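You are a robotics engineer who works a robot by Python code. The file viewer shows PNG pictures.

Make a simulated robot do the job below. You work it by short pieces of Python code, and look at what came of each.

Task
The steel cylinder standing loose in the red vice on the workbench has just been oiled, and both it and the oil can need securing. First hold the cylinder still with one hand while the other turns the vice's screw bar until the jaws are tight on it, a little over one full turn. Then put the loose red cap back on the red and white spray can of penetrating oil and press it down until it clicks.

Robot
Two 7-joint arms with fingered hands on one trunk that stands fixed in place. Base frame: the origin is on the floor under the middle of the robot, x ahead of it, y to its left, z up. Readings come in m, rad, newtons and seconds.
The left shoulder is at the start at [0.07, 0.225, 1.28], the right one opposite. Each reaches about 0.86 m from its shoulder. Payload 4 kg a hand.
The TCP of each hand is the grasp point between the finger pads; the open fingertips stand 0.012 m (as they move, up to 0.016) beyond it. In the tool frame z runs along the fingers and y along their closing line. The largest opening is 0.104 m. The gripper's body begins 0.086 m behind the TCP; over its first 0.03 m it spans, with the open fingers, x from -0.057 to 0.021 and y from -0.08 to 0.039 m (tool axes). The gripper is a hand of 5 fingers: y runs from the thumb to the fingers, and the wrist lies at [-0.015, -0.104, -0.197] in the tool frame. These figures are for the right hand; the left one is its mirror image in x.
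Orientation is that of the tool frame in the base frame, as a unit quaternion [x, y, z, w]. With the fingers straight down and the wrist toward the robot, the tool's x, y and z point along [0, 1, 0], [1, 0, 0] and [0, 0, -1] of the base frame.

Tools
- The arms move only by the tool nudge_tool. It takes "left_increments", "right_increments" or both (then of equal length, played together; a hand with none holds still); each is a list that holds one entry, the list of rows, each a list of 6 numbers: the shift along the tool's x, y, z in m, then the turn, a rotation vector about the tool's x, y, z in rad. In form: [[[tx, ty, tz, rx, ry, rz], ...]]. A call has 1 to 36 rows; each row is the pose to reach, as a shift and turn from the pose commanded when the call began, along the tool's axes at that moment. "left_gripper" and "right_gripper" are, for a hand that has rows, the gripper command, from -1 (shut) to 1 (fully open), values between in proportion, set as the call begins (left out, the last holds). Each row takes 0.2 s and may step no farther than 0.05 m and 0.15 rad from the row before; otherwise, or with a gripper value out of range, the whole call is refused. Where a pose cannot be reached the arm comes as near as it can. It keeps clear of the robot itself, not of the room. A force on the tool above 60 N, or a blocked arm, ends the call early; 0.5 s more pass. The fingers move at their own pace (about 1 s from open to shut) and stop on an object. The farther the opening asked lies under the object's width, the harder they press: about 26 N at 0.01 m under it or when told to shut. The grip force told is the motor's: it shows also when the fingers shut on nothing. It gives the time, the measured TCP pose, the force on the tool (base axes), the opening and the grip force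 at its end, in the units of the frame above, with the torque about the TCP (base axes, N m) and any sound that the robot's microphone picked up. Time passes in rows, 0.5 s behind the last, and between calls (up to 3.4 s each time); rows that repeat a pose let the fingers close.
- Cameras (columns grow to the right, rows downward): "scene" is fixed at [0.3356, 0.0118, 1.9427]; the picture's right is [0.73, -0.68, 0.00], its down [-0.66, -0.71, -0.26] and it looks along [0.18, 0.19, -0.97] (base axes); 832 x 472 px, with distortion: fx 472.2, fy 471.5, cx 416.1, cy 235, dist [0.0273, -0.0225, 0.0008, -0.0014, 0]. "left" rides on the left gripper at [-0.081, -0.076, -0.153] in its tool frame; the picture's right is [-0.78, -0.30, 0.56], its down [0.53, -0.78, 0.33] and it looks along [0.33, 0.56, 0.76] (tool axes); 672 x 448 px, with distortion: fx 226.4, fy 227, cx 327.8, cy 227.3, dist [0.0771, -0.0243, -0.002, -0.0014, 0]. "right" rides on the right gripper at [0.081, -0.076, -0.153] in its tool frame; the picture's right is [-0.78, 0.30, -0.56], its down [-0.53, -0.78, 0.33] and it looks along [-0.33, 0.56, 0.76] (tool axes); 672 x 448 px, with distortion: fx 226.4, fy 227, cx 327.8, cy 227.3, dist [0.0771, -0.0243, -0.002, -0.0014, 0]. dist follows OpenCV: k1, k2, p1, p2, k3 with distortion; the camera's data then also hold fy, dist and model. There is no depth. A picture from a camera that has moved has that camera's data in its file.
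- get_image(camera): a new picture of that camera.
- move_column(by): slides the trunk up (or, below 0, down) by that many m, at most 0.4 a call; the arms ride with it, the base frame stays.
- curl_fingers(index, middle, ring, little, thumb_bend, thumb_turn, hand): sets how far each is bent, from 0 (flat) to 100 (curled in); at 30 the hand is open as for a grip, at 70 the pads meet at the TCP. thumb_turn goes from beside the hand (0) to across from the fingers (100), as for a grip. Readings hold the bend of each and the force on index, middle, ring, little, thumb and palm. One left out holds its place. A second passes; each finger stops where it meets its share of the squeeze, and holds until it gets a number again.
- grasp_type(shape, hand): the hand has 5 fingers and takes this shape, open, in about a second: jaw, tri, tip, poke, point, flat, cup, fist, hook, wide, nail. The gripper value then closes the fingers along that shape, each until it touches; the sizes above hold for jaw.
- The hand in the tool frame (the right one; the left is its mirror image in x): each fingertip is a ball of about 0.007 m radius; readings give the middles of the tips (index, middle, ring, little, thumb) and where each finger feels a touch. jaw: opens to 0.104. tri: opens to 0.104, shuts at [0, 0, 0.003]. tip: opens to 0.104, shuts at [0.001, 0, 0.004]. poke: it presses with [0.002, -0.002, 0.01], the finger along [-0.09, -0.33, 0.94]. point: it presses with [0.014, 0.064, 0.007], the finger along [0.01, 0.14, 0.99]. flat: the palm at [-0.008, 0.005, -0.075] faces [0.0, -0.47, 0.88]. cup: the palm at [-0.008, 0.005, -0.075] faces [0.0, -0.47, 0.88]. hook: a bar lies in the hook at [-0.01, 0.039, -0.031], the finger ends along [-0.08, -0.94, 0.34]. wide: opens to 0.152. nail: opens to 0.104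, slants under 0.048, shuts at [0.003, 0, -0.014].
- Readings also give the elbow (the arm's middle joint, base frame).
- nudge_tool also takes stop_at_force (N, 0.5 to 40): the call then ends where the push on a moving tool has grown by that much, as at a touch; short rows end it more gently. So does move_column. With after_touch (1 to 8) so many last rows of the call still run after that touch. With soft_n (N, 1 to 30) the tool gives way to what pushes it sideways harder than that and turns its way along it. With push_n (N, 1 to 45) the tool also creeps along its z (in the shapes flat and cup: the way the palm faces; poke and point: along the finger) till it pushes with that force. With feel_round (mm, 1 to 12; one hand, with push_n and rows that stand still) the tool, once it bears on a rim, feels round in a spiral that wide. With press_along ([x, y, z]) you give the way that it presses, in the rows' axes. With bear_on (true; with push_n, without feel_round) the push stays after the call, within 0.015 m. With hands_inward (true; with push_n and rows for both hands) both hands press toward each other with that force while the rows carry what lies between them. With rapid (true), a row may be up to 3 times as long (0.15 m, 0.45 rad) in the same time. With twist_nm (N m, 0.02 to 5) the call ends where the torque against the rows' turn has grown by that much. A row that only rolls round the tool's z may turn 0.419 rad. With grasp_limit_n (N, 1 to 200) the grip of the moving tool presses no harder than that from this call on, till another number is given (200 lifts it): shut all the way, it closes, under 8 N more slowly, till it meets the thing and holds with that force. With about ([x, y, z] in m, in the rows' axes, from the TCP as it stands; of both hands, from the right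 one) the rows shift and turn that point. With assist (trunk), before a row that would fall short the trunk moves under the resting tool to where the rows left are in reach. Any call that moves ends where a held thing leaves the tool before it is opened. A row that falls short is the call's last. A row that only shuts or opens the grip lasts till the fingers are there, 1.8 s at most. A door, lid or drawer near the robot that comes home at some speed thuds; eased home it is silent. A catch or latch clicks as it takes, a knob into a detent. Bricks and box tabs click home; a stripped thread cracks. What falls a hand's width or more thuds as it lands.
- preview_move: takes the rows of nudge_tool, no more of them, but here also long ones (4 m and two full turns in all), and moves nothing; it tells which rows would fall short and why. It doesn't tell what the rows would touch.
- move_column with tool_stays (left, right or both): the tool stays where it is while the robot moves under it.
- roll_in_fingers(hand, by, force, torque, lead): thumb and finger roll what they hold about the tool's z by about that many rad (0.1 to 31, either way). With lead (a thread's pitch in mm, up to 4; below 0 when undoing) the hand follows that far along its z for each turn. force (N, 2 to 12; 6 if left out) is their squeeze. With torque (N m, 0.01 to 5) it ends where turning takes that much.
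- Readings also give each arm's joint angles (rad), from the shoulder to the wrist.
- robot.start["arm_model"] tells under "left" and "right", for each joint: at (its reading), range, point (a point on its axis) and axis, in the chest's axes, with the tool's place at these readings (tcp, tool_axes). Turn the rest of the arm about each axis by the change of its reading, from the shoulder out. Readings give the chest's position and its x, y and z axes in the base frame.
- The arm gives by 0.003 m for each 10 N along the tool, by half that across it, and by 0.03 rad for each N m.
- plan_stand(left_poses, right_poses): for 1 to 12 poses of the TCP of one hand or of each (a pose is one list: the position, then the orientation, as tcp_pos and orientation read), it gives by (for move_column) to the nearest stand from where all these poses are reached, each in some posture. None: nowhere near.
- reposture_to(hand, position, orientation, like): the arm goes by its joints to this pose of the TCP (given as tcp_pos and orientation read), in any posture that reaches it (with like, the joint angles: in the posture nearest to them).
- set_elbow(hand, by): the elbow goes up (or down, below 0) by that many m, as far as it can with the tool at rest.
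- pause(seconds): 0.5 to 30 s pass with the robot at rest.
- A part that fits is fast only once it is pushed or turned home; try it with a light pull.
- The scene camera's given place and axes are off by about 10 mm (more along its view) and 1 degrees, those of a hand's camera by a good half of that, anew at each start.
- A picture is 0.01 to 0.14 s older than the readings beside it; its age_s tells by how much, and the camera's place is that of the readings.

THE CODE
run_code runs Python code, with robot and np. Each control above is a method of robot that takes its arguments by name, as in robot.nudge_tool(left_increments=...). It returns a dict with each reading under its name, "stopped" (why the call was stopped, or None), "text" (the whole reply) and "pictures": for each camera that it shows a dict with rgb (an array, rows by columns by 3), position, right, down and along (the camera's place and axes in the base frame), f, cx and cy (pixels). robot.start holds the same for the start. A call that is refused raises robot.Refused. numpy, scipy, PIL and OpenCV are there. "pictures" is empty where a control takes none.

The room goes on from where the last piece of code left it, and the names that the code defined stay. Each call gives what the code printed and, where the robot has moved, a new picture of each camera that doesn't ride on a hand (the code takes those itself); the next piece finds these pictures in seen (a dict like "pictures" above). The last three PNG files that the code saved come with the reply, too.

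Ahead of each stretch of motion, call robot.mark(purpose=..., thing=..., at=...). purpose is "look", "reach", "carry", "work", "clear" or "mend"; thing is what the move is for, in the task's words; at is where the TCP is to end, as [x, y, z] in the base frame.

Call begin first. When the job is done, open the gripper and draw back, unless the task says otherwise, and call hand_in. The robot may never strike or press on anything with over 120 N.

Request:
begin()

```text
The code runs in /workdir/runs/start0.
time: 0.0
left_tcp_pos: [0.4377, 0.4256, 1.1751]
left_orientation: [0.708, 0.707, 0.0, 0.0]
left_wrist_force: [-0.6, -0.5, 0.0]
left_ft_torque: [0.0, 0.02, 0.05]
left_grip_width: 0.1034
left_finger_force: 0.2
left_shape: jaw
left_bend: [30.0, 30.0, 30.0, 30.0, 30.0, 97.0]
left_finger forces: [0.0, 0.0, 0.1, 0.1, 0.0, 0.1]
left_fingertips: [[-0.0059, 0.0577, 0.0032], [0.0109, 0.059, 0.0038], [0.0281, 0.06, 0.0004], [0.043, 0.0565, -0.0194], [0.0004, -0.0587, 0.0017]]
left_joint angles: [0.195, 1.222, 0.379, 2.105, 1.253, -1.649, 0.379]
left_elbow: [0.1045, 0.5358, 1.179]
right_tcp_pos: [0.6181, -0.0073, 1.1989]
right_orientation: [0.708, 0.707, 0.001, 0.0]
right_wrist_force: [0.3, 0.0, 0.2]
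right_ft_torque: [-0.02, -0.02, -0.01]
right_grip_width: 0.1037
right_finger_force: 0.0
right_shape: jaw
right_bend: [30.0, 30.0, 30.0, 30.0, 30.0, 97.0]
right_finger forces: [0.1, 0.1, 0.0, 0.0, 0.0, 0.0]
right_fingertips: [[0.0057, 0.0578, 0.0033], [-0.0107, 0.0591, 0.0044], [-0.0279, 0.0592, -0.0004], [-0.0434, 0.058, -0.0192], [-0.0005, -0.059, 0.0016]]
right_joint angles: [1.616, 0.265, -1.272, 1.477, -2.157, 1.62, -2.033]
right_elbow: [0.3912, -0.2957, 1.3024]
trunk travel left (down, up): [-0.775, 0.165]
chest position: [-0.0001, 0.0005, 1.2787]
chest axes: [[1.0, 0.0, -0.0002], [0.0, 1.0, -0.0002], [0.0002, 0.0002, 1.0]]
at 0 s; pictures: scene
```

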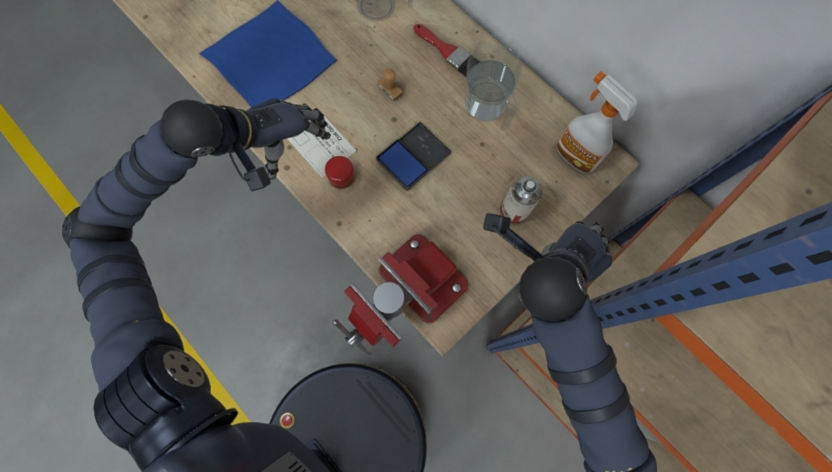

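```python
import cv2, json
from PIL import Image
print(robot.start.keys())
print(robot.start['arm_model'])
sc=robot.start['pictures']['scene']
print({k:v for k,v in sc.items() if k!='rgb'})
def save(p,name,box=None,scale=1):
    im=Image.fromarray(np.asarray(p['rgb']).astype(np.uint8))
    if box: im=im.crop(box)
    if scale!=1: im=im.resize((int(im.width*scale),int(im.height*scale)),Image.BICUBIC)
    im.save(name)
save(sc,'s.png',(300,130,580,380),4)
L=robot.get_image(camera='left'); R=robot.get_image(camera='right')
print(L.keys())
L0=L['pictures']['left'];R0=R['pictures']['right']
save(L0,'l.png',None,2);save(R0,'r.png',None,2)
print({k:v for k,v in L0.items() if k!='rgb'})
print({k:v for k,v in R0.items() if k!='rgb'})
```

```text
dict_keys(['stopped', 'text', 'time', 'left_tcp_pos', 'left_orientation', 'left_wrist_force', 'left_ft_torque', 'left_grip_width', 'left_finger_force', 'left_shape', 'left_bend', 'left_finger forces', 'left_fingertips', 'left_joint angles', 'left_elbow', 'right_tcp_pos', 'right_orientation', 'right_wrist_force', 'right_ft_torque', 'right_grip_width', 'right_finger_force', 'right_shape', 'right_bend', 'right_finger forces', 'right_fingertips', 'right_joint angles', 'right_elbow', 'trunk travel left (down, up)', 'chest position', 'chest axes', 'pictures', 'arm_model'])
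{'left': {'at': [0.196, 1.22208, 0.37943, 2.10417, 1.2535, -1.64934, 0.37909], 'range': [[-1.15192, 2.96706], [-0.40143, 2.56563], [-2.56563, 2.56563], [0.03491, 2.51327], [-2.86234, 2.86234], [-2.00713, 2.00713], [-3.00197, 3.00197]], 'point': [[0.0698, 0.1548, 0.0001], [0.0698, 0.2248, 0.0001], [0.0764, 0.3178, -0.033], [0.1086, 0.5375, -0.1], [0.187, 0.5183, -0.0389], [0.3329, 0.4405, 0.0918], [0.366, 0.4405, 0.0479]], 'axis': [[0.0, -1.0, -0.0002], [0.9808, 0.0, 0.1949], [-0.0666, -0.9399, 0.3349], [0.5334, -0.3172, -0.7841], [-0.6922, 0.3691, -0.6202], [-0.2955, -0.929, -0.223], [-0.6021, -0.0002, 0.7984]], 'slides': [False, False, False, False, False, False, False], 'tcp': [0.4374, 0.4256, -0.1054], 'tool_axes': [[0.0, 1.0, 0.0002], [1.0, 0.0, 0.0003], [0.0003, 0.0002, -1.0]]}, 'right': {'at': [1.61617, 0.26546, -1.27304, 1.47655, -2.15653, 1.61949, -2.03348], 'range': [[-1.15192, 2.96706], [-0.40143, 2.56563], [-2.56563, 2.56563], [0.03491, 2.51327], [-2.86234, 2.86234], [-2.00713, 2.00713], [-3.00197, 3.00197]], 'point': [[0.0698, -0.1552, 0.0001], [0.0698, -0.2252, 0.0], [0.1652, -0.2512, 0.0044], [0.3926, -0.2933, 0.0206], [0.4438, -0.2116, 0.0514], [0.5127, -0.0232, 0.1162], [0.5458, -0.0232, 0.0723]], 'axis': [[0.0, -1.0, -0.0002], [0.0455, 0.0002, -0.999], [0.964, -0.2623, 0.0438], [-0.1203, -0.2833, 0.9515], [0.3268, 0.8937, 0.3074], [-0.7146, 0.4465, -0.5385], [0.6019, 0.0002, -0.7986]], 'slides': [False, False, False, False, False, False, False], 'tcp': [0.6171, -0.0082, -0.081], 'tool_axes': [[0.0001, 1.0, 0.0003], [1.0, -0.0001, 0.0001], [0.0001, 0.0003, -1.0]]}}
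{'position': array([0.3356, 0.0118, 1.9427]), 'right': array([ 0.7335, -0.6797,  0.    ]), 'down': array([-0.656 , -0.7079, -0.2618]), 'along': array([ 0.178 ,  0.1921, -0.9651]), 'f': 472.2, 'cx': 416.1, 'cy': 235.0, 'fy': 471.5, 'dist': array([ 0.0273, -0.0225,  0.0008, -0.0014,  0.    ]), 'model': 'radial', 'age_s': 0.106}
dict_keys(['stopped', 'text', 'taken', 'pictures'])
{'position': array([0.3612, 0.3449, 1.3262]), 'right': array([-0.2962, -0.7768, -0.5558]), 'down': array([-0.7766,  0.5345, -0.3334]), 'along': array([ 0.556 ,  0.3328, -0.7616]), 'f': 226.4, 'cx': 327.8, 'cy': 227.3, 'fy': 227.0, 'dist': array([ 0.0771, -0.0243, -0.002 , -0.0014,  0.    ]), 'model': 'radial', 'age_s': 0.123}
{'position': array([0.5404, 0.0732, 1.3532]), 'right': array([ 0.2976, -0.7759,  0.5563]), 'down': array([-0.7763, -0.5358, -0.3321]), 'along': array([ 0.5557, -0.333 , -0.7618]), 'f': 226.4, 'cx': 327.8, 'cy': 227.3, 'fy': 227.0, 'dist': array([ 0.0771, -0.0243, -0.002 , -0.0014,  0.    ]), 'model': 'radial', 'age_s': 0.117}
at 0 s; pictures: s.png, l.png, r.png
```

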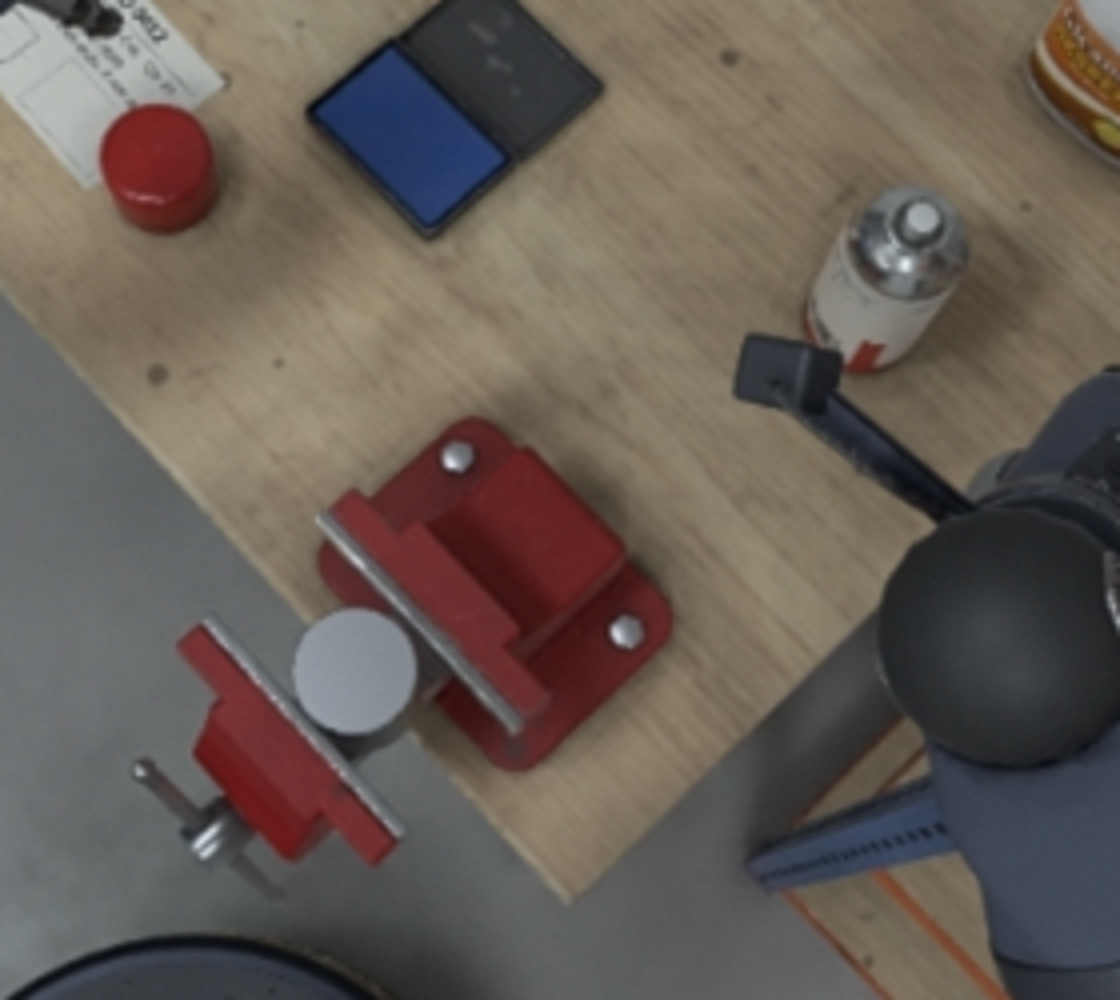

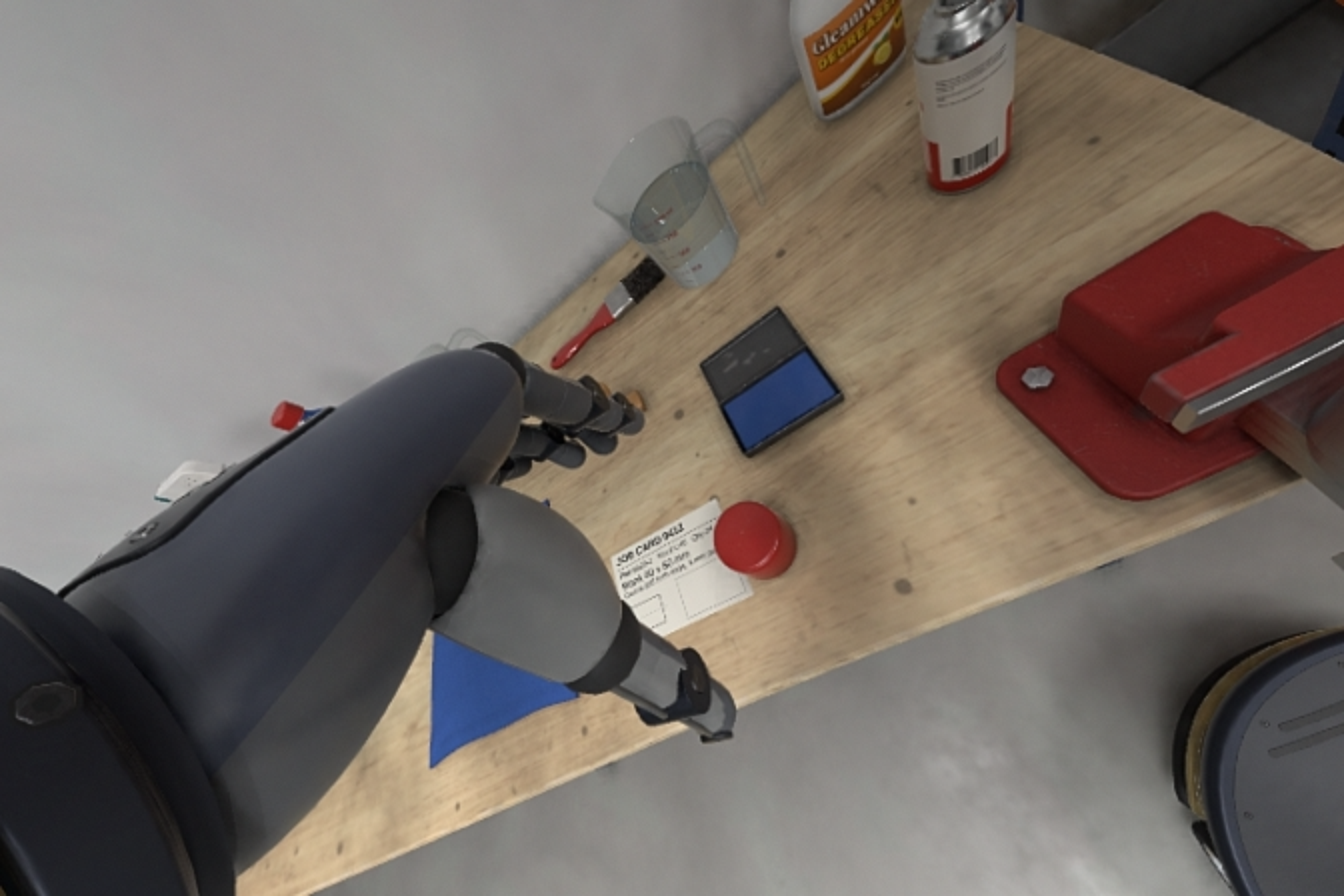

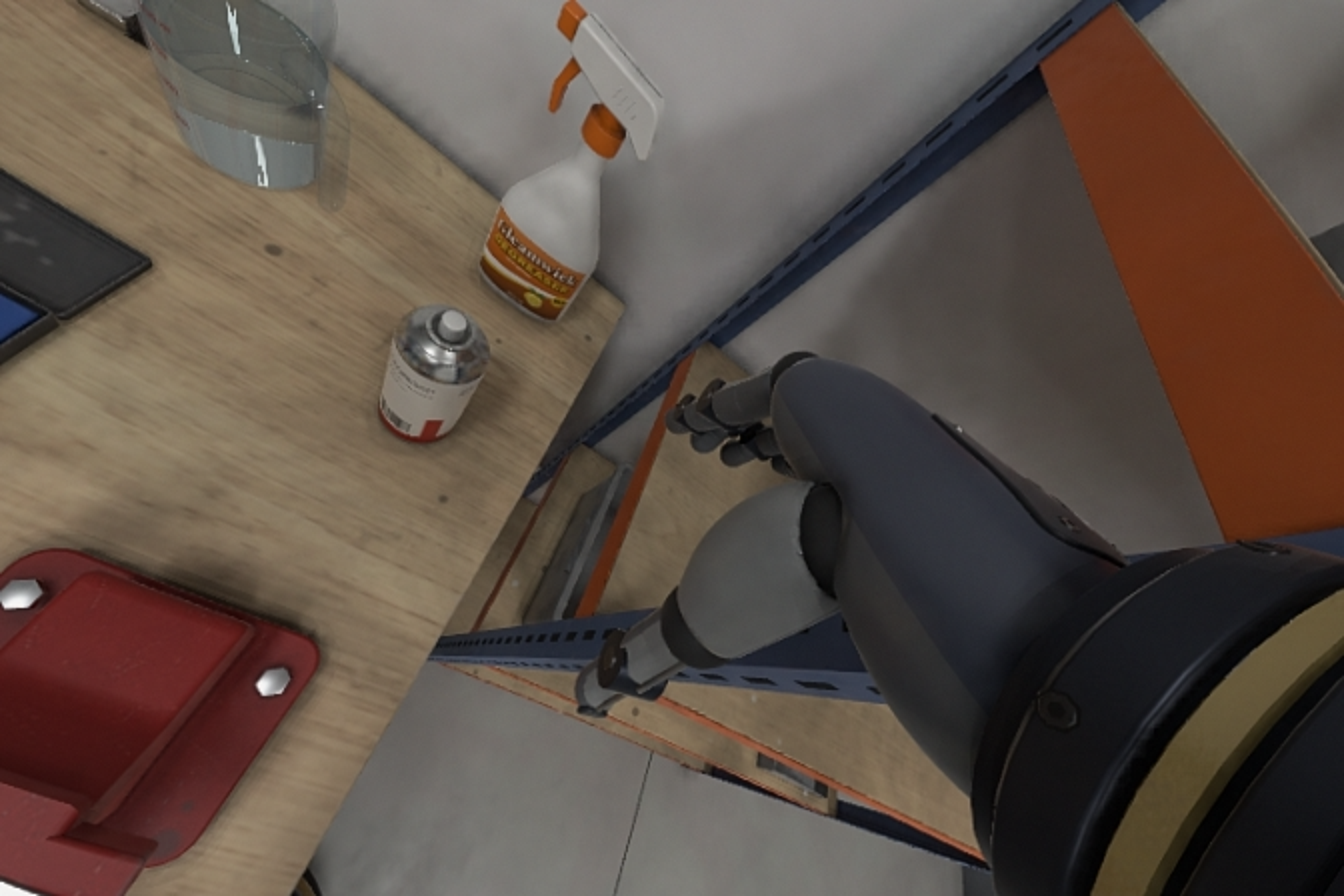

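```python
from scipy.spatial.transform import Rotation as Rot
def K(p): return np.array([[p['f'],0,p['cx']],[0,p.get('fy',p['f']),p['cy']],[0,0,1.]])
def Rc(p): 
    M=np.array([p['right'],p['down'],p['along']],float).T
    u,s,vt=np.linalg.svd(M); return u@vt
def ray(p,u,v):
    n=cv2.undistortPointsIter(np.array([[[u,v]]],float),K(p),np.array(p['dist'],float),None,None,(3,100,1e-9))[0,0]
    d=Rc(p)@np.array([n[0],n[1],1]); return np.array(p['position'],float),d/np.linalg.norm(d)
def proj(p,X):
    X=np.atleast_2d(X).astype(float); Xc=(X-p['position'])@Rc(p)
    return cv2.projectPoints(Xc,np.zeros(3),np.zeros(3),K(p),np.array(p['dist'],float))[0][:,0]
def onz(p,u,v,z):
    o,d=ray(p,u,v); return o+d*(z-o[2])/d[2]
def onplane(p,u,v,p0,n):
    o,d=ray(p,u,v); return o+d*((np.array(p0)-o)@n)/(d@n)
def tri(obs):
    A=np.zeros((3,3));b=np.zeros(3);rs=[ray(*o) for o in obs]
    for o,d in rs:
        M=np.eye(3)-np.outer(d,d);A+=M;b+=M@o
    X=np.linalg.solve(A,b)
    return X,[round(float(np.linalg.norm((np.eye(3)-np.outer(d,d))@(X-o))),4) for o,d in rs]
np.set_printoptions(precision=4,suppress=True)
def S(x,y): return (sc,300+(x+.5)/4-.5,130+(y+.5)/4-.5)
def Lp(x,y): return (L0,(x+.5)/2-.5,(y+.5)/2-.5)
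def Rp(x,y): return (R0,(x+.5)/2-.5,(y+.5)/2-.5)
print('bolt left',tri([S(457,457),Lp(1037,377),Rp(20,594)]))
print('bolt right',tri([S(626,632),Rp(272,682)]))
print('knot',tri([S(729,58),Lp(780,254),Rp(273,249)]))
print('knot2',tri([S(157,374),Lp(903,586)]))
print('knot3',tri([S(278,362),Lp(912,501)]))
print('pad corner',tri([S(604,89),Lp(778,307),Rp(151,263)]))
print('captop',tri([S(157,155),Lp(747,535)]))
print('nozzle',tri([S(922,216),Rp(453,322)]))
print('jaw corner',tri([S(318,518),Lp(1190,415)]))
save(sc,'s.png',(320,250,440,370),8)
save(L0,'l.png',(500,80,672,280),5)
save(sc,'s2.png',None,2)
```

```text
bolt left (array([0.5157, 0.2108, 0.9201]), [0.0112, 0.0013, 0.0107])
bolt right (array([0.5204, 0.0804, 0.8367]), [0.0069, 0.0069])
knot (array([0.8003, 0.2828, 0.9135]), [0.0097, 0.0039, 0.008])
knot2 (array([0.4245, 0.3701, 0.8783]), [0.0062, 0.0062])
knot3 (array([0.4796, 0.3248, 0.8903]), [0.0062, 0.0062])
pad corner (array([0.7311, 0.3175, 0.9169]), [0.0099, 0.0042, 0.0072])
captop (array([0.4996, 0.4462, 0.9571]), [0.0069, 0.0069])
nozzle (array([0.7112, 0.11  , 1.1149]), [0.0054, 0.0054])
jaw corner (array([0.4227, 0.2111, 1.0145]), [0.0046, 0.0046])
at 0 s; pictures: s.png, l.png, s2.png
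```

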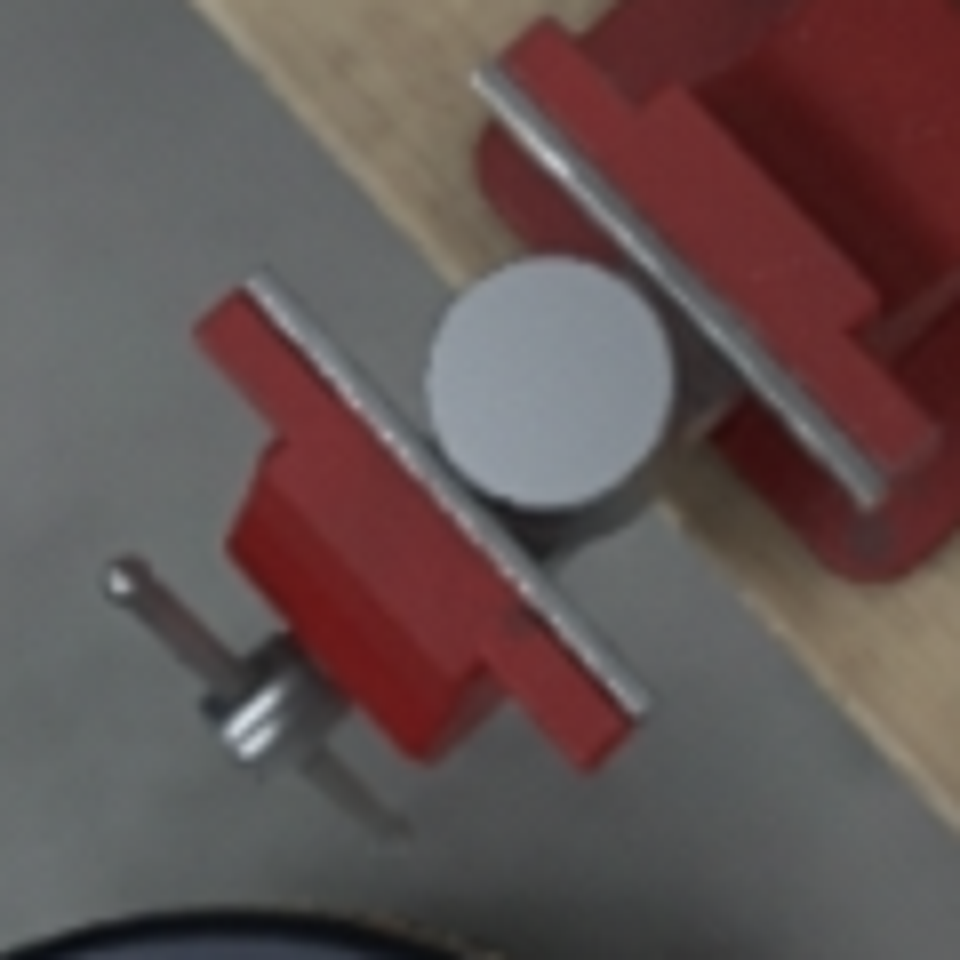

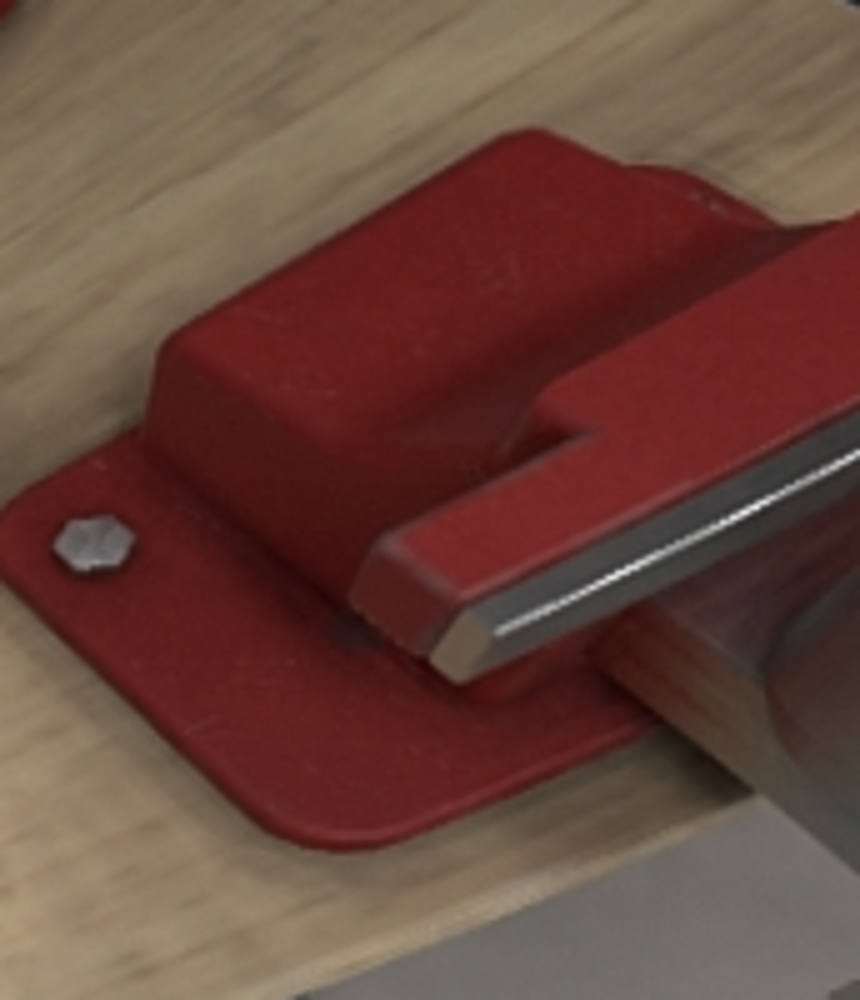

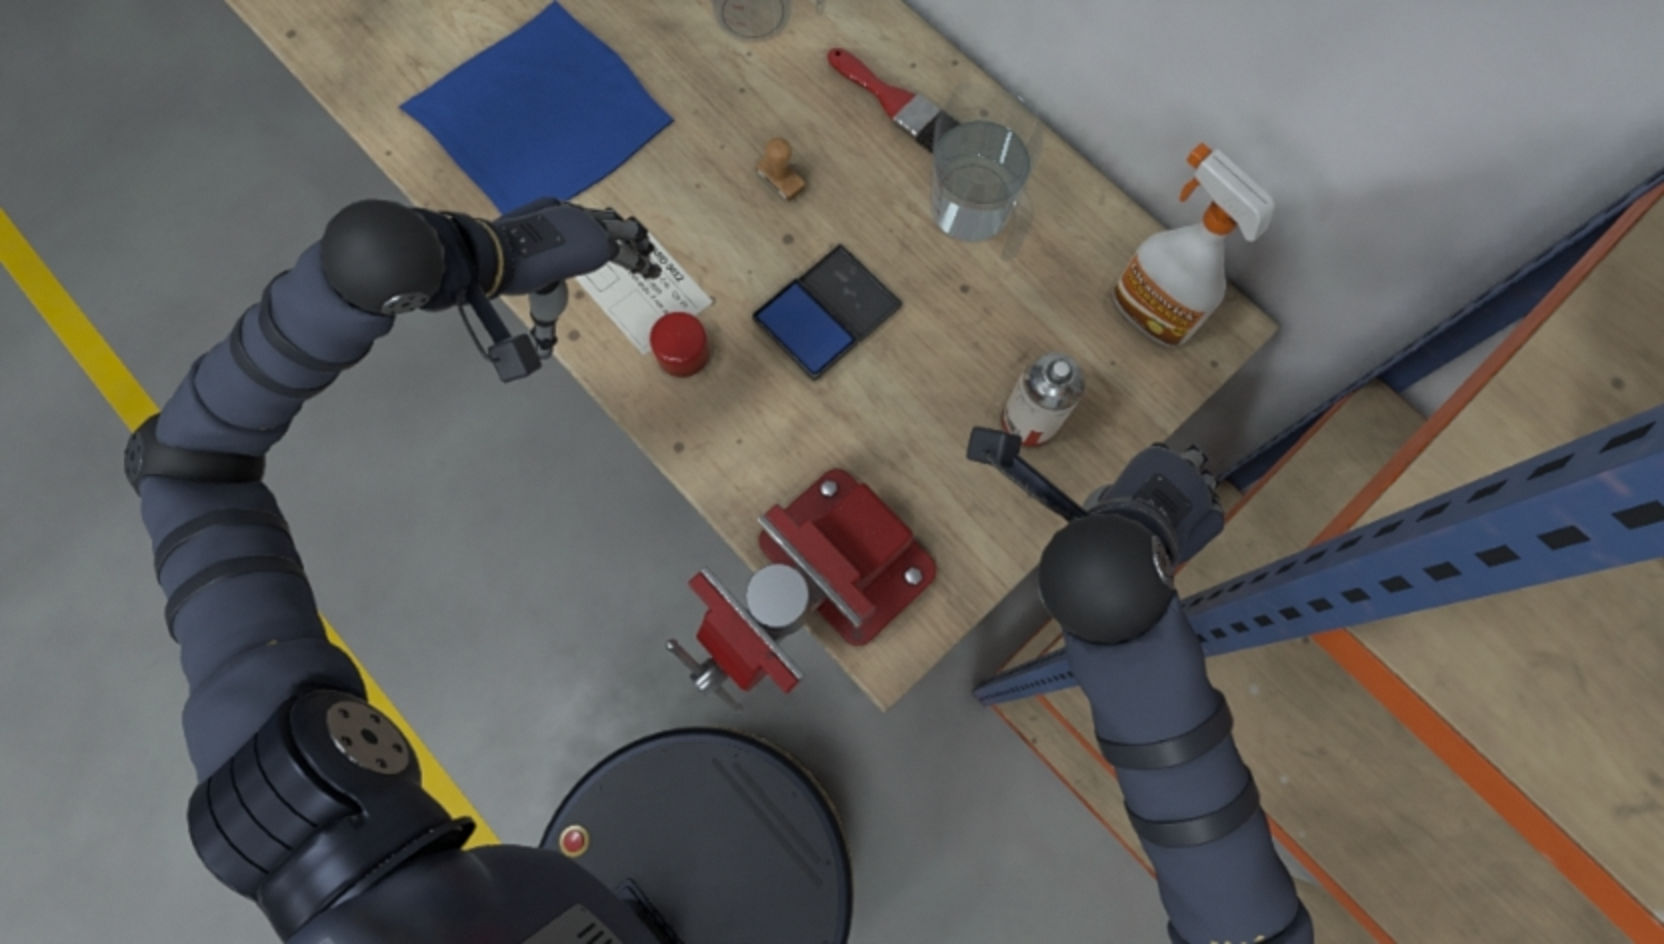

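```python
def ortho(p,z,x0=0.35,x1=1.0,y0=-0.1,y1=0.7,res=0.001):
    xs=np.arange(x1,x0,-res); ys=np.arange(y1,y0,-res)
    X,Y=np.meshgrid(xs,ys,indexing='ij')
    P=np.stack([X.ravel(),Y.ravel(),np.full(X.size,z)],1)
    Xc=(P-p['position'])@Rc(p)
    uv=proj(p,P).reshape(X.shape+(2,)).astype(np.float32)
    bad=(Xc[:,2]<0.02)|(np.hypot(Xc[:,0],Xc[:,1])/np.maximum(Xc[:,2],1e-6)>1.7)
    uv[bad.reshape(X.shape)]=-10
    return cv2.remap(np.asarray(p['rgb']).astype(np.uint8),uv[...,0],uv[...,1],cv2.INTER_CUBIC)
oS,oL,oR=[ortho(p,0.91) for p in (sc,L0,R0)]
for o,n in ((oS,'a'),(oL,'b'),(oR,'c')): Image.fromarray(o).resize((1200,975)).save(n+'.png')
```

```text
at 0 s; pictures: a.png, b.png, c.png
```

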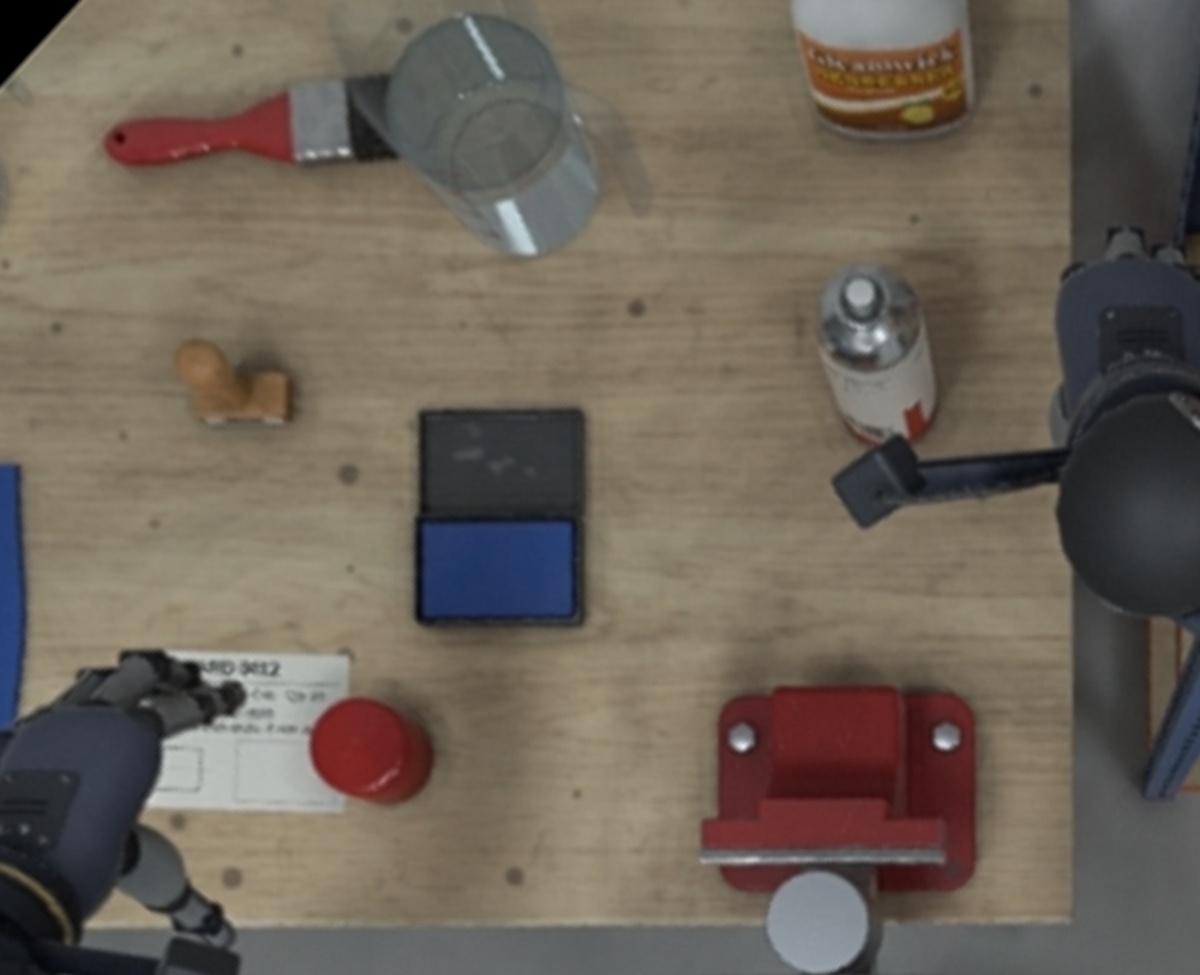

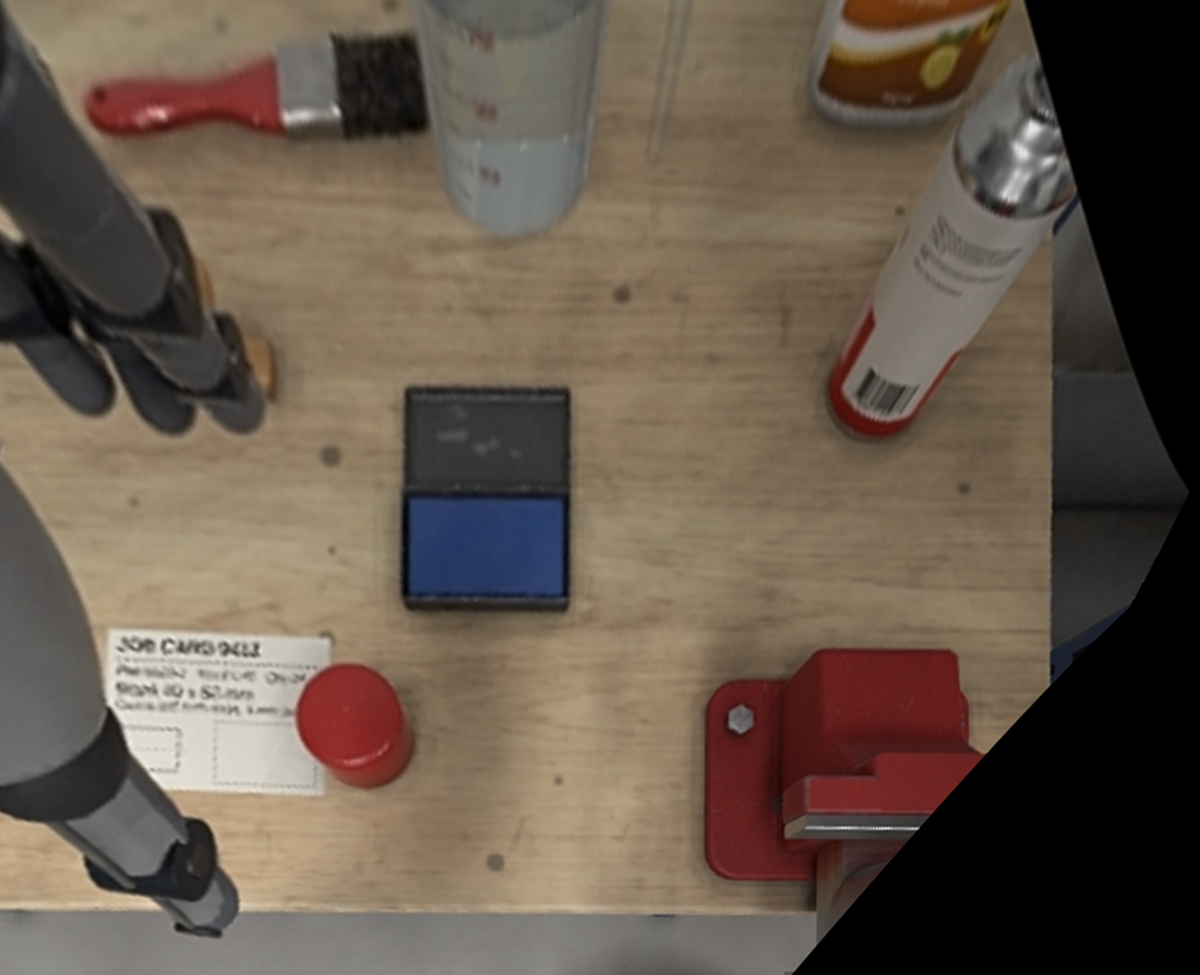

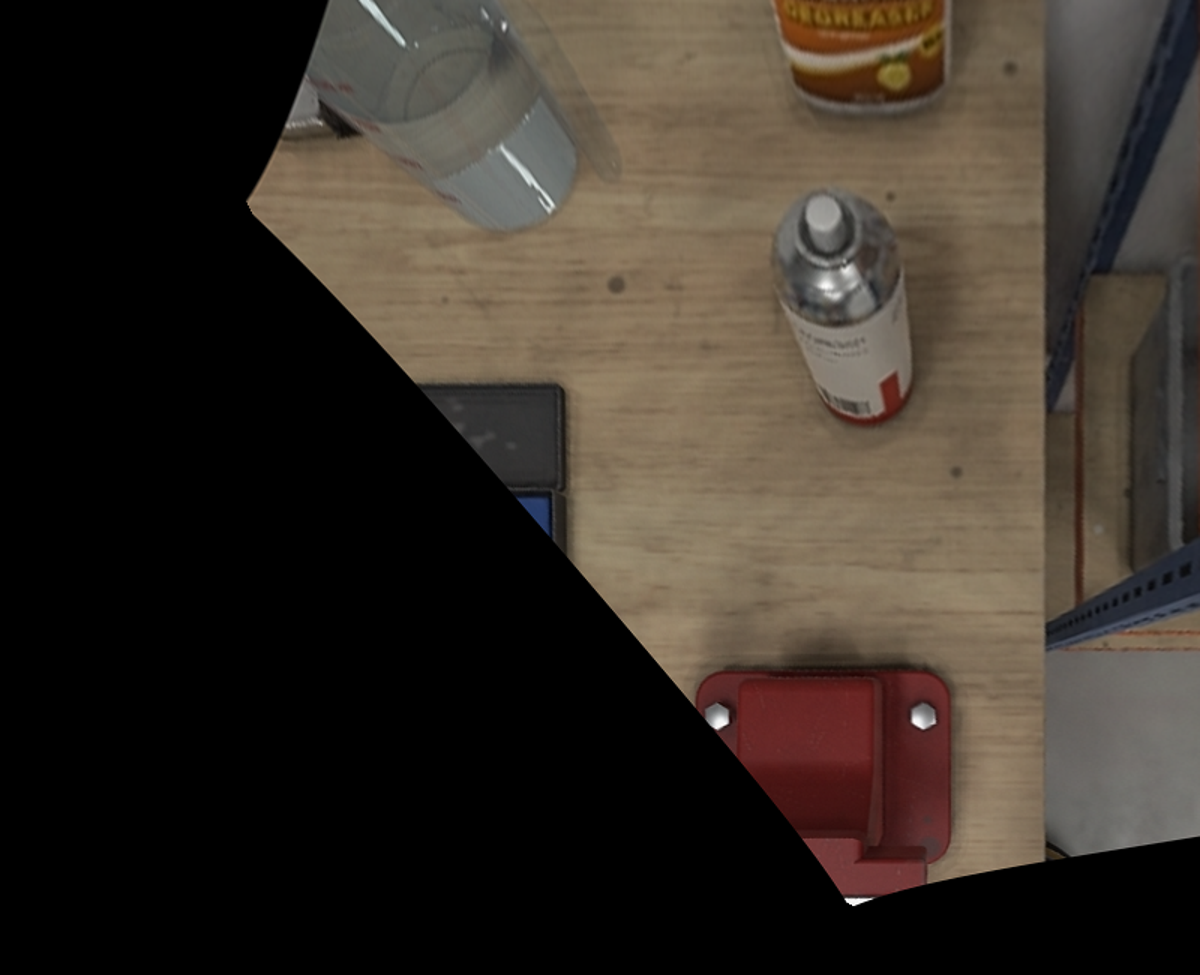

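```python
from scipy.optimize import least_squares
st=robot.start
def O(p,x,y,z=0.91):
    X=np.array([1.0-((y+.5)/1.5-.5)*0.001,0.7-((x+.5)/1.5-.5)*0.001,z]); return proj(p,X)[0]
# name: (onplane, {cam: ortho xy})
pts={
'A':(1,{'S':(637,308),'L':(622,294),'R':(616,285)}),
'B':(1,{'S':(515,876),'L':(495,862)}),
'C':(1,{'S':(577,794),'L':(558,780)}),
'D':(1,{'S':(348,474),'L':(331,456)}),
'E':(1,{'S':(914,218),'L':(899,211),'R':(890,197)}),
'F':(1,{'S':(1035,91),'R':(1010,68)}),
'G':(1,{'L':(964,488),'R':(956,471)}),
'H':(1,{'S':(350,569),'L':(332,550)}),
'I':(1,{'S':(154,523),'L':(133,502)}),
'J':(1,{'S':(237,50),'L':(219,26)}),
'K':(1,{'S':(463,325),'R':(445,300)}),
'cardc':(1,{'S':(344,812),'L':(324,795)}),
'boltL':(0,{'S':(742,738),'L':(740,719),'R':(717,716)}),
'boltR':(0,{'S':(947,737),'R':(923,716)}),
'noz':(0,{'S':(859,292),'R':(823,212)}),
'blue':(0,{'S':(574,521),'L':(564,498),'R':(551,496)}),
'jawc':(0,{'S':(701,820),'L':(806,776)}),
'jawd':(0,{'S':(760,800),'L':(876,755)}),
'jawe':(0,{'S':(887,800),'R':(857,840)}),
'jawf':(0,{'S':(943,820),'R':(926,848)}),
'cap':(0,{'S':(357,746),'L':(349,714)}),
}
cams0={'S':sc,'L':L0,'R':R0}
obs=[(n,c,O(cams0[c],*xy)) for n,(pl,d) in pts.items() for c,xy in d.items()]
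planar={n for n,(pl,d) in pts.items() if pl}
def tcp(r,h): return np.array(r[h+'_tcp_pos']),Rot.from_quat(r[h+'_orientation']).as_matrix()
def corr(p,e):
    q=dict(p); R=Rc(p); q['position']=np.array(p['position'])+R@e[:3]; R2=R@Rot.from_rotvec(e[3:]).as_matrix()
    q['right'],q['down'],q['along']=R2.T; return q
def draw(p,X,name,box=None,scale=1,r=3):
    im=Image.fromarray(np.asarray(p['rgb']).astype(np.uint8))
    if box is None: box=(0,0,im.width,im.height)
    im=im.crop(box); im=np.array(im.resize((int(im.width*scale),int(im.height*scale)),Image.BICUBIC))
    for u,v in proj(p,X):
        if abs(u)<1e4 and abs(v)<1e4: cv2.circle(im,(int(round((u-box[0]+.5)*scale-.5)),int(round((v-box[1]+.5)*scale-.5))),r,(0,255,0),-1)
    Image.fromarray(im).save(name)
names=list(pts)
def solve():
    X0=np.array([tri([(cams0[c],*uv) for n2,c,uv in obs if n2==n])[0] for n in names])
    def f(x):
        cs={c:corr(cams0[c],x[6*i:6*i+6]) for i,c in enumerate('SLR')}
        X=x[19:].reshape(-1,3); r=[]
        for n,c,uv in obs: r+=list((proj(cs[c],X[names.index(n)])[0]-uv)/(0.4 if n in planar else 0.7))
        for n in planar: r.append((X[names.index(n),2]-x[18])/0.0003)
        r+=list(x[0:6]/np.array([.006,.006,.012,.01,.01,.01]))
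        r+=list(x[6:12]/np.array([.003,.003,.005,.006,.006,.006]))
        r+=list(x[12:18]/np.array([.003,.003,.005,.006,.006,.006]))
        return np.array(r)
    s=least_squares(f,np.r_[np.zeros(18),0.91,X0.ravel()],loss='soft_l1')
    return s
s=solve(); print(s.cost,s.x[:18].reshape(3,6),s.x[18])
for n,X in zip(names,s.x[19:].reshape(-1,3)): print(n,X)
E={c:s.x[6*i:6*i+6] for i,c in enumerate('SLR')}
tips=lambda r,h: tcp(r,h)[0]+np.array(r[h+'_fingertips'])@tcp(r,h)[1].T
draw(corr(sc,E['S']),np.r_[tips(st,'left'),[L0['position']]],'a.png',(220,80,350,200),8)
draw(corr(L0,E['L']),tips(st,'left'),'b.png',(240,170,390,390),5)
draw(corr(R0,E['R']),tips(st,'right'),'c.png',(270,170,420,390),5)
```

```text
6.46101657938236 [[-0.0012 -0.0039  0.01    0.0141  0.0018  0.0021]
 [-0.0011  0.0003  0.008  -0.0014 -0.0009 -0.0091]
 [ 0.0025  0.0026 -0.002  -0.0026 -0.003   0.0013]] 0.9041366713744421
A [0.8115 0.2911 0.9042]
B [0.431  0.3726 0.9041]
C [0.486  0.3311 0.9041]
D [0.7012 0.4847 0.9041]
E [0.8705 0.1053 0.9041]
F [0.9562 0.024  0.9041]
G [0.6845 0.0606 0.9041]
H [0.6378 0.4833 0.9042]
I [0.669  0.6158 0.9041]
J [0.9879 0.561  0.9041]
K [0.8014 0.4074 0.9041]
cardc [0.4746 0.4871 0.9041]
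boltL [0.5198 0.2165 0.9244]
boltR [0.5195 0.0827 0.9237]
noz [0.7479 0.1228 1.0614]
blue [0.6652 0.329  0.9159]
jawc [0.4529 0.2202 1.0288]
jawd [0.4641 0.1858 1.0261]
jawe [0.4637 0.1118 1.0317]
jawf [0.4546 0.079  1.0097]
cap [0.5102 0.457  0.9519]
at 0 s; pictures: a.png, b.png, c.png
```

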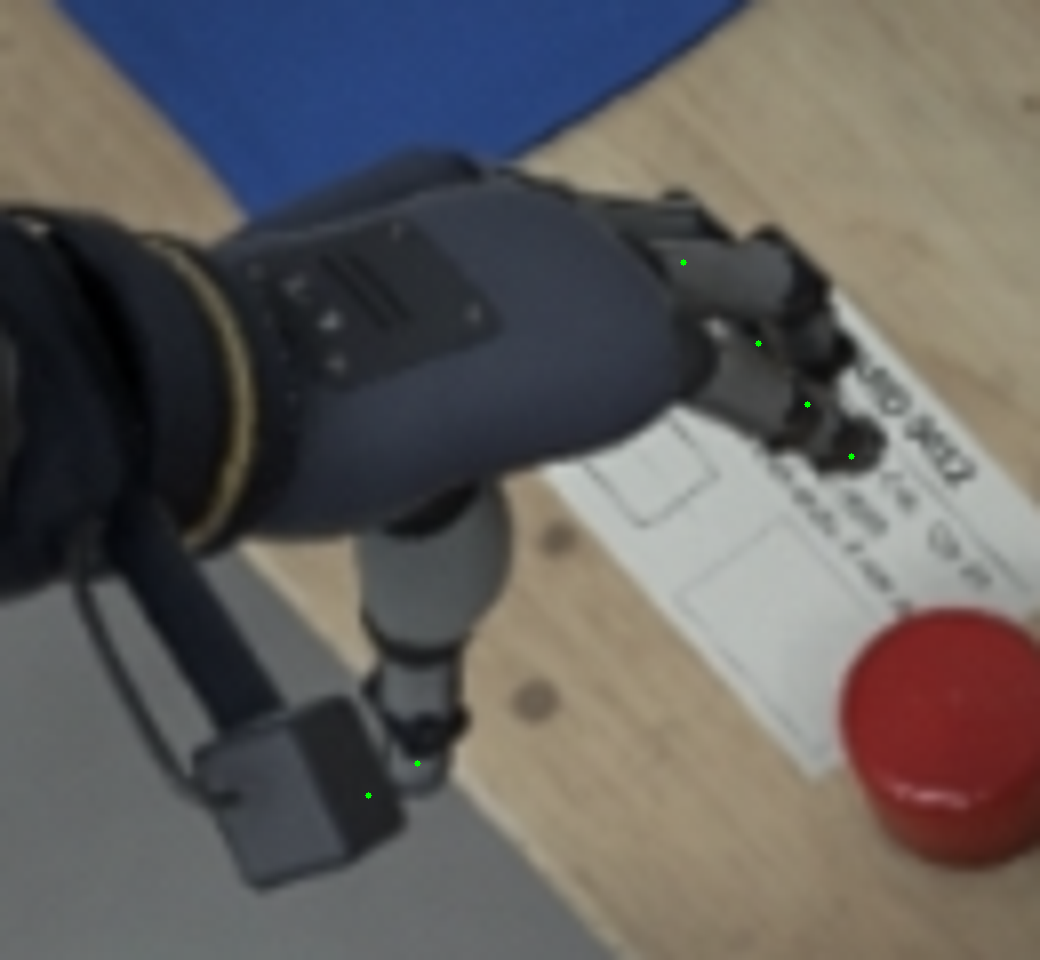

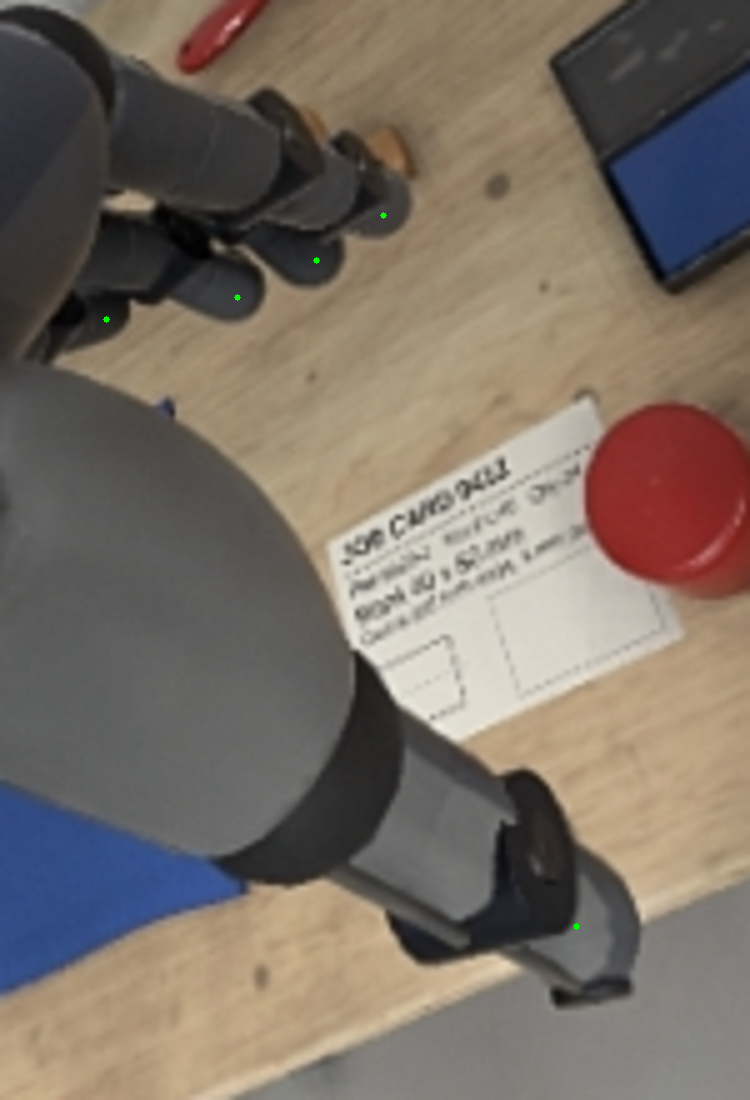

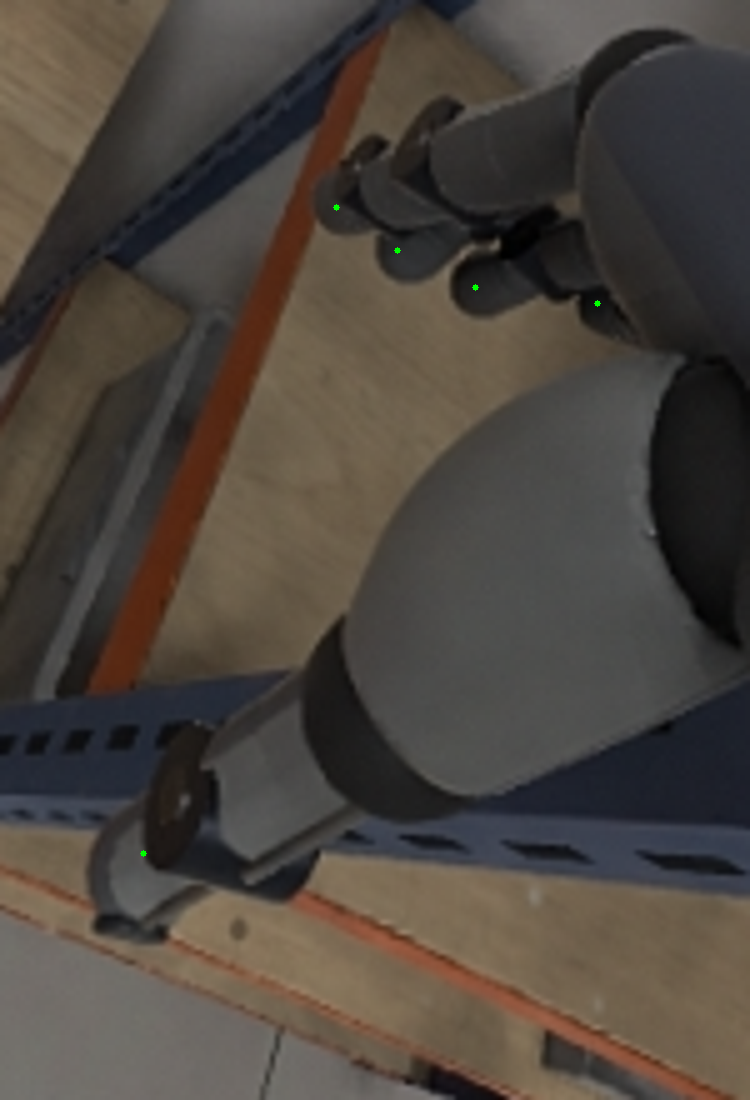

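```python
def cr(box,scale,x,y): return np.array([box[0]+(x+.5)/scale-.5,box[1]+(y+.5)/scale-.5])
tipobs=[('L',tips(st,'left')[i],cr((240,170),5,*xy)) for i,xy in enumerate([(379,207),(313,256),(233,290)])]+[('R',tips(st,'right')[i],cr((270,170),5,*xy)) for i,xy in enumerate([(343,205),(407,252),(481,287)])]
def solve():
    X0=np.array([tri([(cams0[c],*uv) for n2,c,uv in obs if n2==n])[0] for n in names])
    def f(x):
        cs={c:corr(cams0[c],x[6*i:6*i+6]) for i,c in enumerate('SLR')}
        X=x[19:].reshape(-1,3); r=[]
        for n,c,uv in obs: r+=list((proj(cs[c],X[names.index(n)])[0]-uv)/(0.4 if n in planar else 0.7))
        for c,P,uv in tipobs: r+=list((proj(cs[c],P)[0]-uv)/1.0)
        for n in planar: r.append((X[names.index(n),2]-x[18])/0.0003)
        r+=list(x[0:6]/np.array([.006,.006,.012,.01,.01,.01]))
        r+=list(x[6:12]/np.array([.003,.003,.005,.006,.006,.006]))
        r+=list(x[12:18]/np.array([.003,.003,.005,.006,.006,.006]))
        return np.array(r)
    return least_squares(f,np.r_[np.zeros(18),0.91,X0.ravel()],loss='soft_l1')
s=solve(); print(s.cost,s.x[:18].reshape(3,6),s.x[18])
for n,X in zip(names,s.x[19:].reshape(-1,3)): print(n,X)
E={c:s.x[6*i:6*i+6] for i,c in enumerate('SLR')}
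scc=corr(sc,E['S']);L0c=corr(L0,E['L']);R0c=corr(R0,E['R'])
V=lambda x,y: cr((320,250),8,x,y)
for n,xy in dict(fixL=(474,82),fixR=(868,508),movL=(263,270),movR=(651,708),movLb=(192,330),movRb=(590,775)).items(): print(n,onz(scc,*V(*xy),1.027))
for z in (1.03,1.05,1.07,1.09):
    print(z,'cyl',onz(scc,*V(550,381),z),np.linalg.norm(onz(scc,*V(426,381),z)-onz(scc,*V(674,381),z)))
for z in (0.92,0.94,0.96,0.98,1.0):
    print(z,'hub',onz(scc,*V(270,715),z),'hubend',onz(scc,*V(235,745),z),'barL',onz(scc,*V(122,578),z),'barR',onz(scc,*V(405,830),z))
print('post foot',onz(scc,490,346,0), 'table corner',onz(scc,442.5,355,0.904))
```

```text
7.184868219876346 [[-0.0014 -0.0039  0.0118  0.0139  0.0014  0.0014]
 [-0.0005  0.0013  0.0092 -0.0019 -0.001  -0.0097]
 [ 0.0013  0.0026 -0.0011 -0.0028 -0.0036  0.0003]] 0.9026736073212724
A [0.811  0.2918 0.9027]
B [0.4307 0.3731 0.9027]
C [0.4857 0.3316 0.9027]
D [0.7007 0.4853 0.9027]
E [0.8702 0.1062 0.9026]
F [0.9559 0.025  0.9027]
G [0.6844 0.0613 0.9027]
H [0.6373 0.4839 0.9027]
I [0.6684 0.6163 0.9027]
J [0.9872 0.5618 0.9027]
K [0.8008 0.4081 0.9027]
cardc [0.4741 0.4876 0.9027]
boltL [0.5195 0.2171 0.9231]
boltR [0.5194 0.0834 0.9224]
noz [0.7474 0.1235 1.0604]
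blue [0.6648 0.3297 0.9145]
jawc [0.4527 0.2207 1.0273]
jawd [0.464  0.1864 1.0246]
jawe [0.4636 0.1125 1.0303]
jawf [0.4544 0.0796 1.0084]
cap [0.5098 0.4575 0.9504]
fixL [0.4282 0.2197 1.027 ]
fixR [0.4277 0.0783 1.027 ]
movL [0.3599 0.2196 1.027 ]
movR [0.3586 0.0791 1.027 ]
movLb [0.3378 0.2202 1.027 ]
movRb [0.3379 0.0775 1.027 ]
1.03 cyl [0.3924 0.1518 1.03  ] 0.059286328621799445
1.05 cyl [0.3912 0.1489 1.05  ] 0.05797227881898761
1.07 cyl [0.3901 0.1459 1.07  ] 0.0566582290161757
1.09 cyl [0.3889 0.1429 1.09  ] 0.05534417921336387
0.92 hub [0.2869 0.1529 0.92  ] hubend [0.2752 0.1533 0.92  ] barL [0.2814 0.2064 0.92  ] barR [0.2934 0.1069 0.92  ]
0.94 hub [0.2879 0.1503 0.94  ] hubend [0.2765 0.1507 0.94  ] barL [0.2826 0.2027 0.94  ] barR [0.2943 0.1052 0.94  ]
0.96 hub [0.2889 0.1476 0.96  ] hubend [0.2777 0.148  0.96  ] barL [0.2837 0.1989 0.96  ] barR [0.2952 0.1034 0.96  ]
0.98 hub [0.29   0.1449 0.98  ] hubend [0.279  0.1453 0.98  ] barL [0.2848 0.1952 0.98  ] barR [0.2961 0.1017 0.98  ]
1.0 hub [0.291  0.1422 1.    ] hubend [0.2803 0.1426 1.    ] barL [0.286  0.1915 1.    ] barR [0.297  0.0999 1.    ]
post foot [ 0.6196 -0.1157  0.    ] table corner [0.4019 0.0019 0.904 ]
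at 0 s; pictures: none, as the robot has not moved
```

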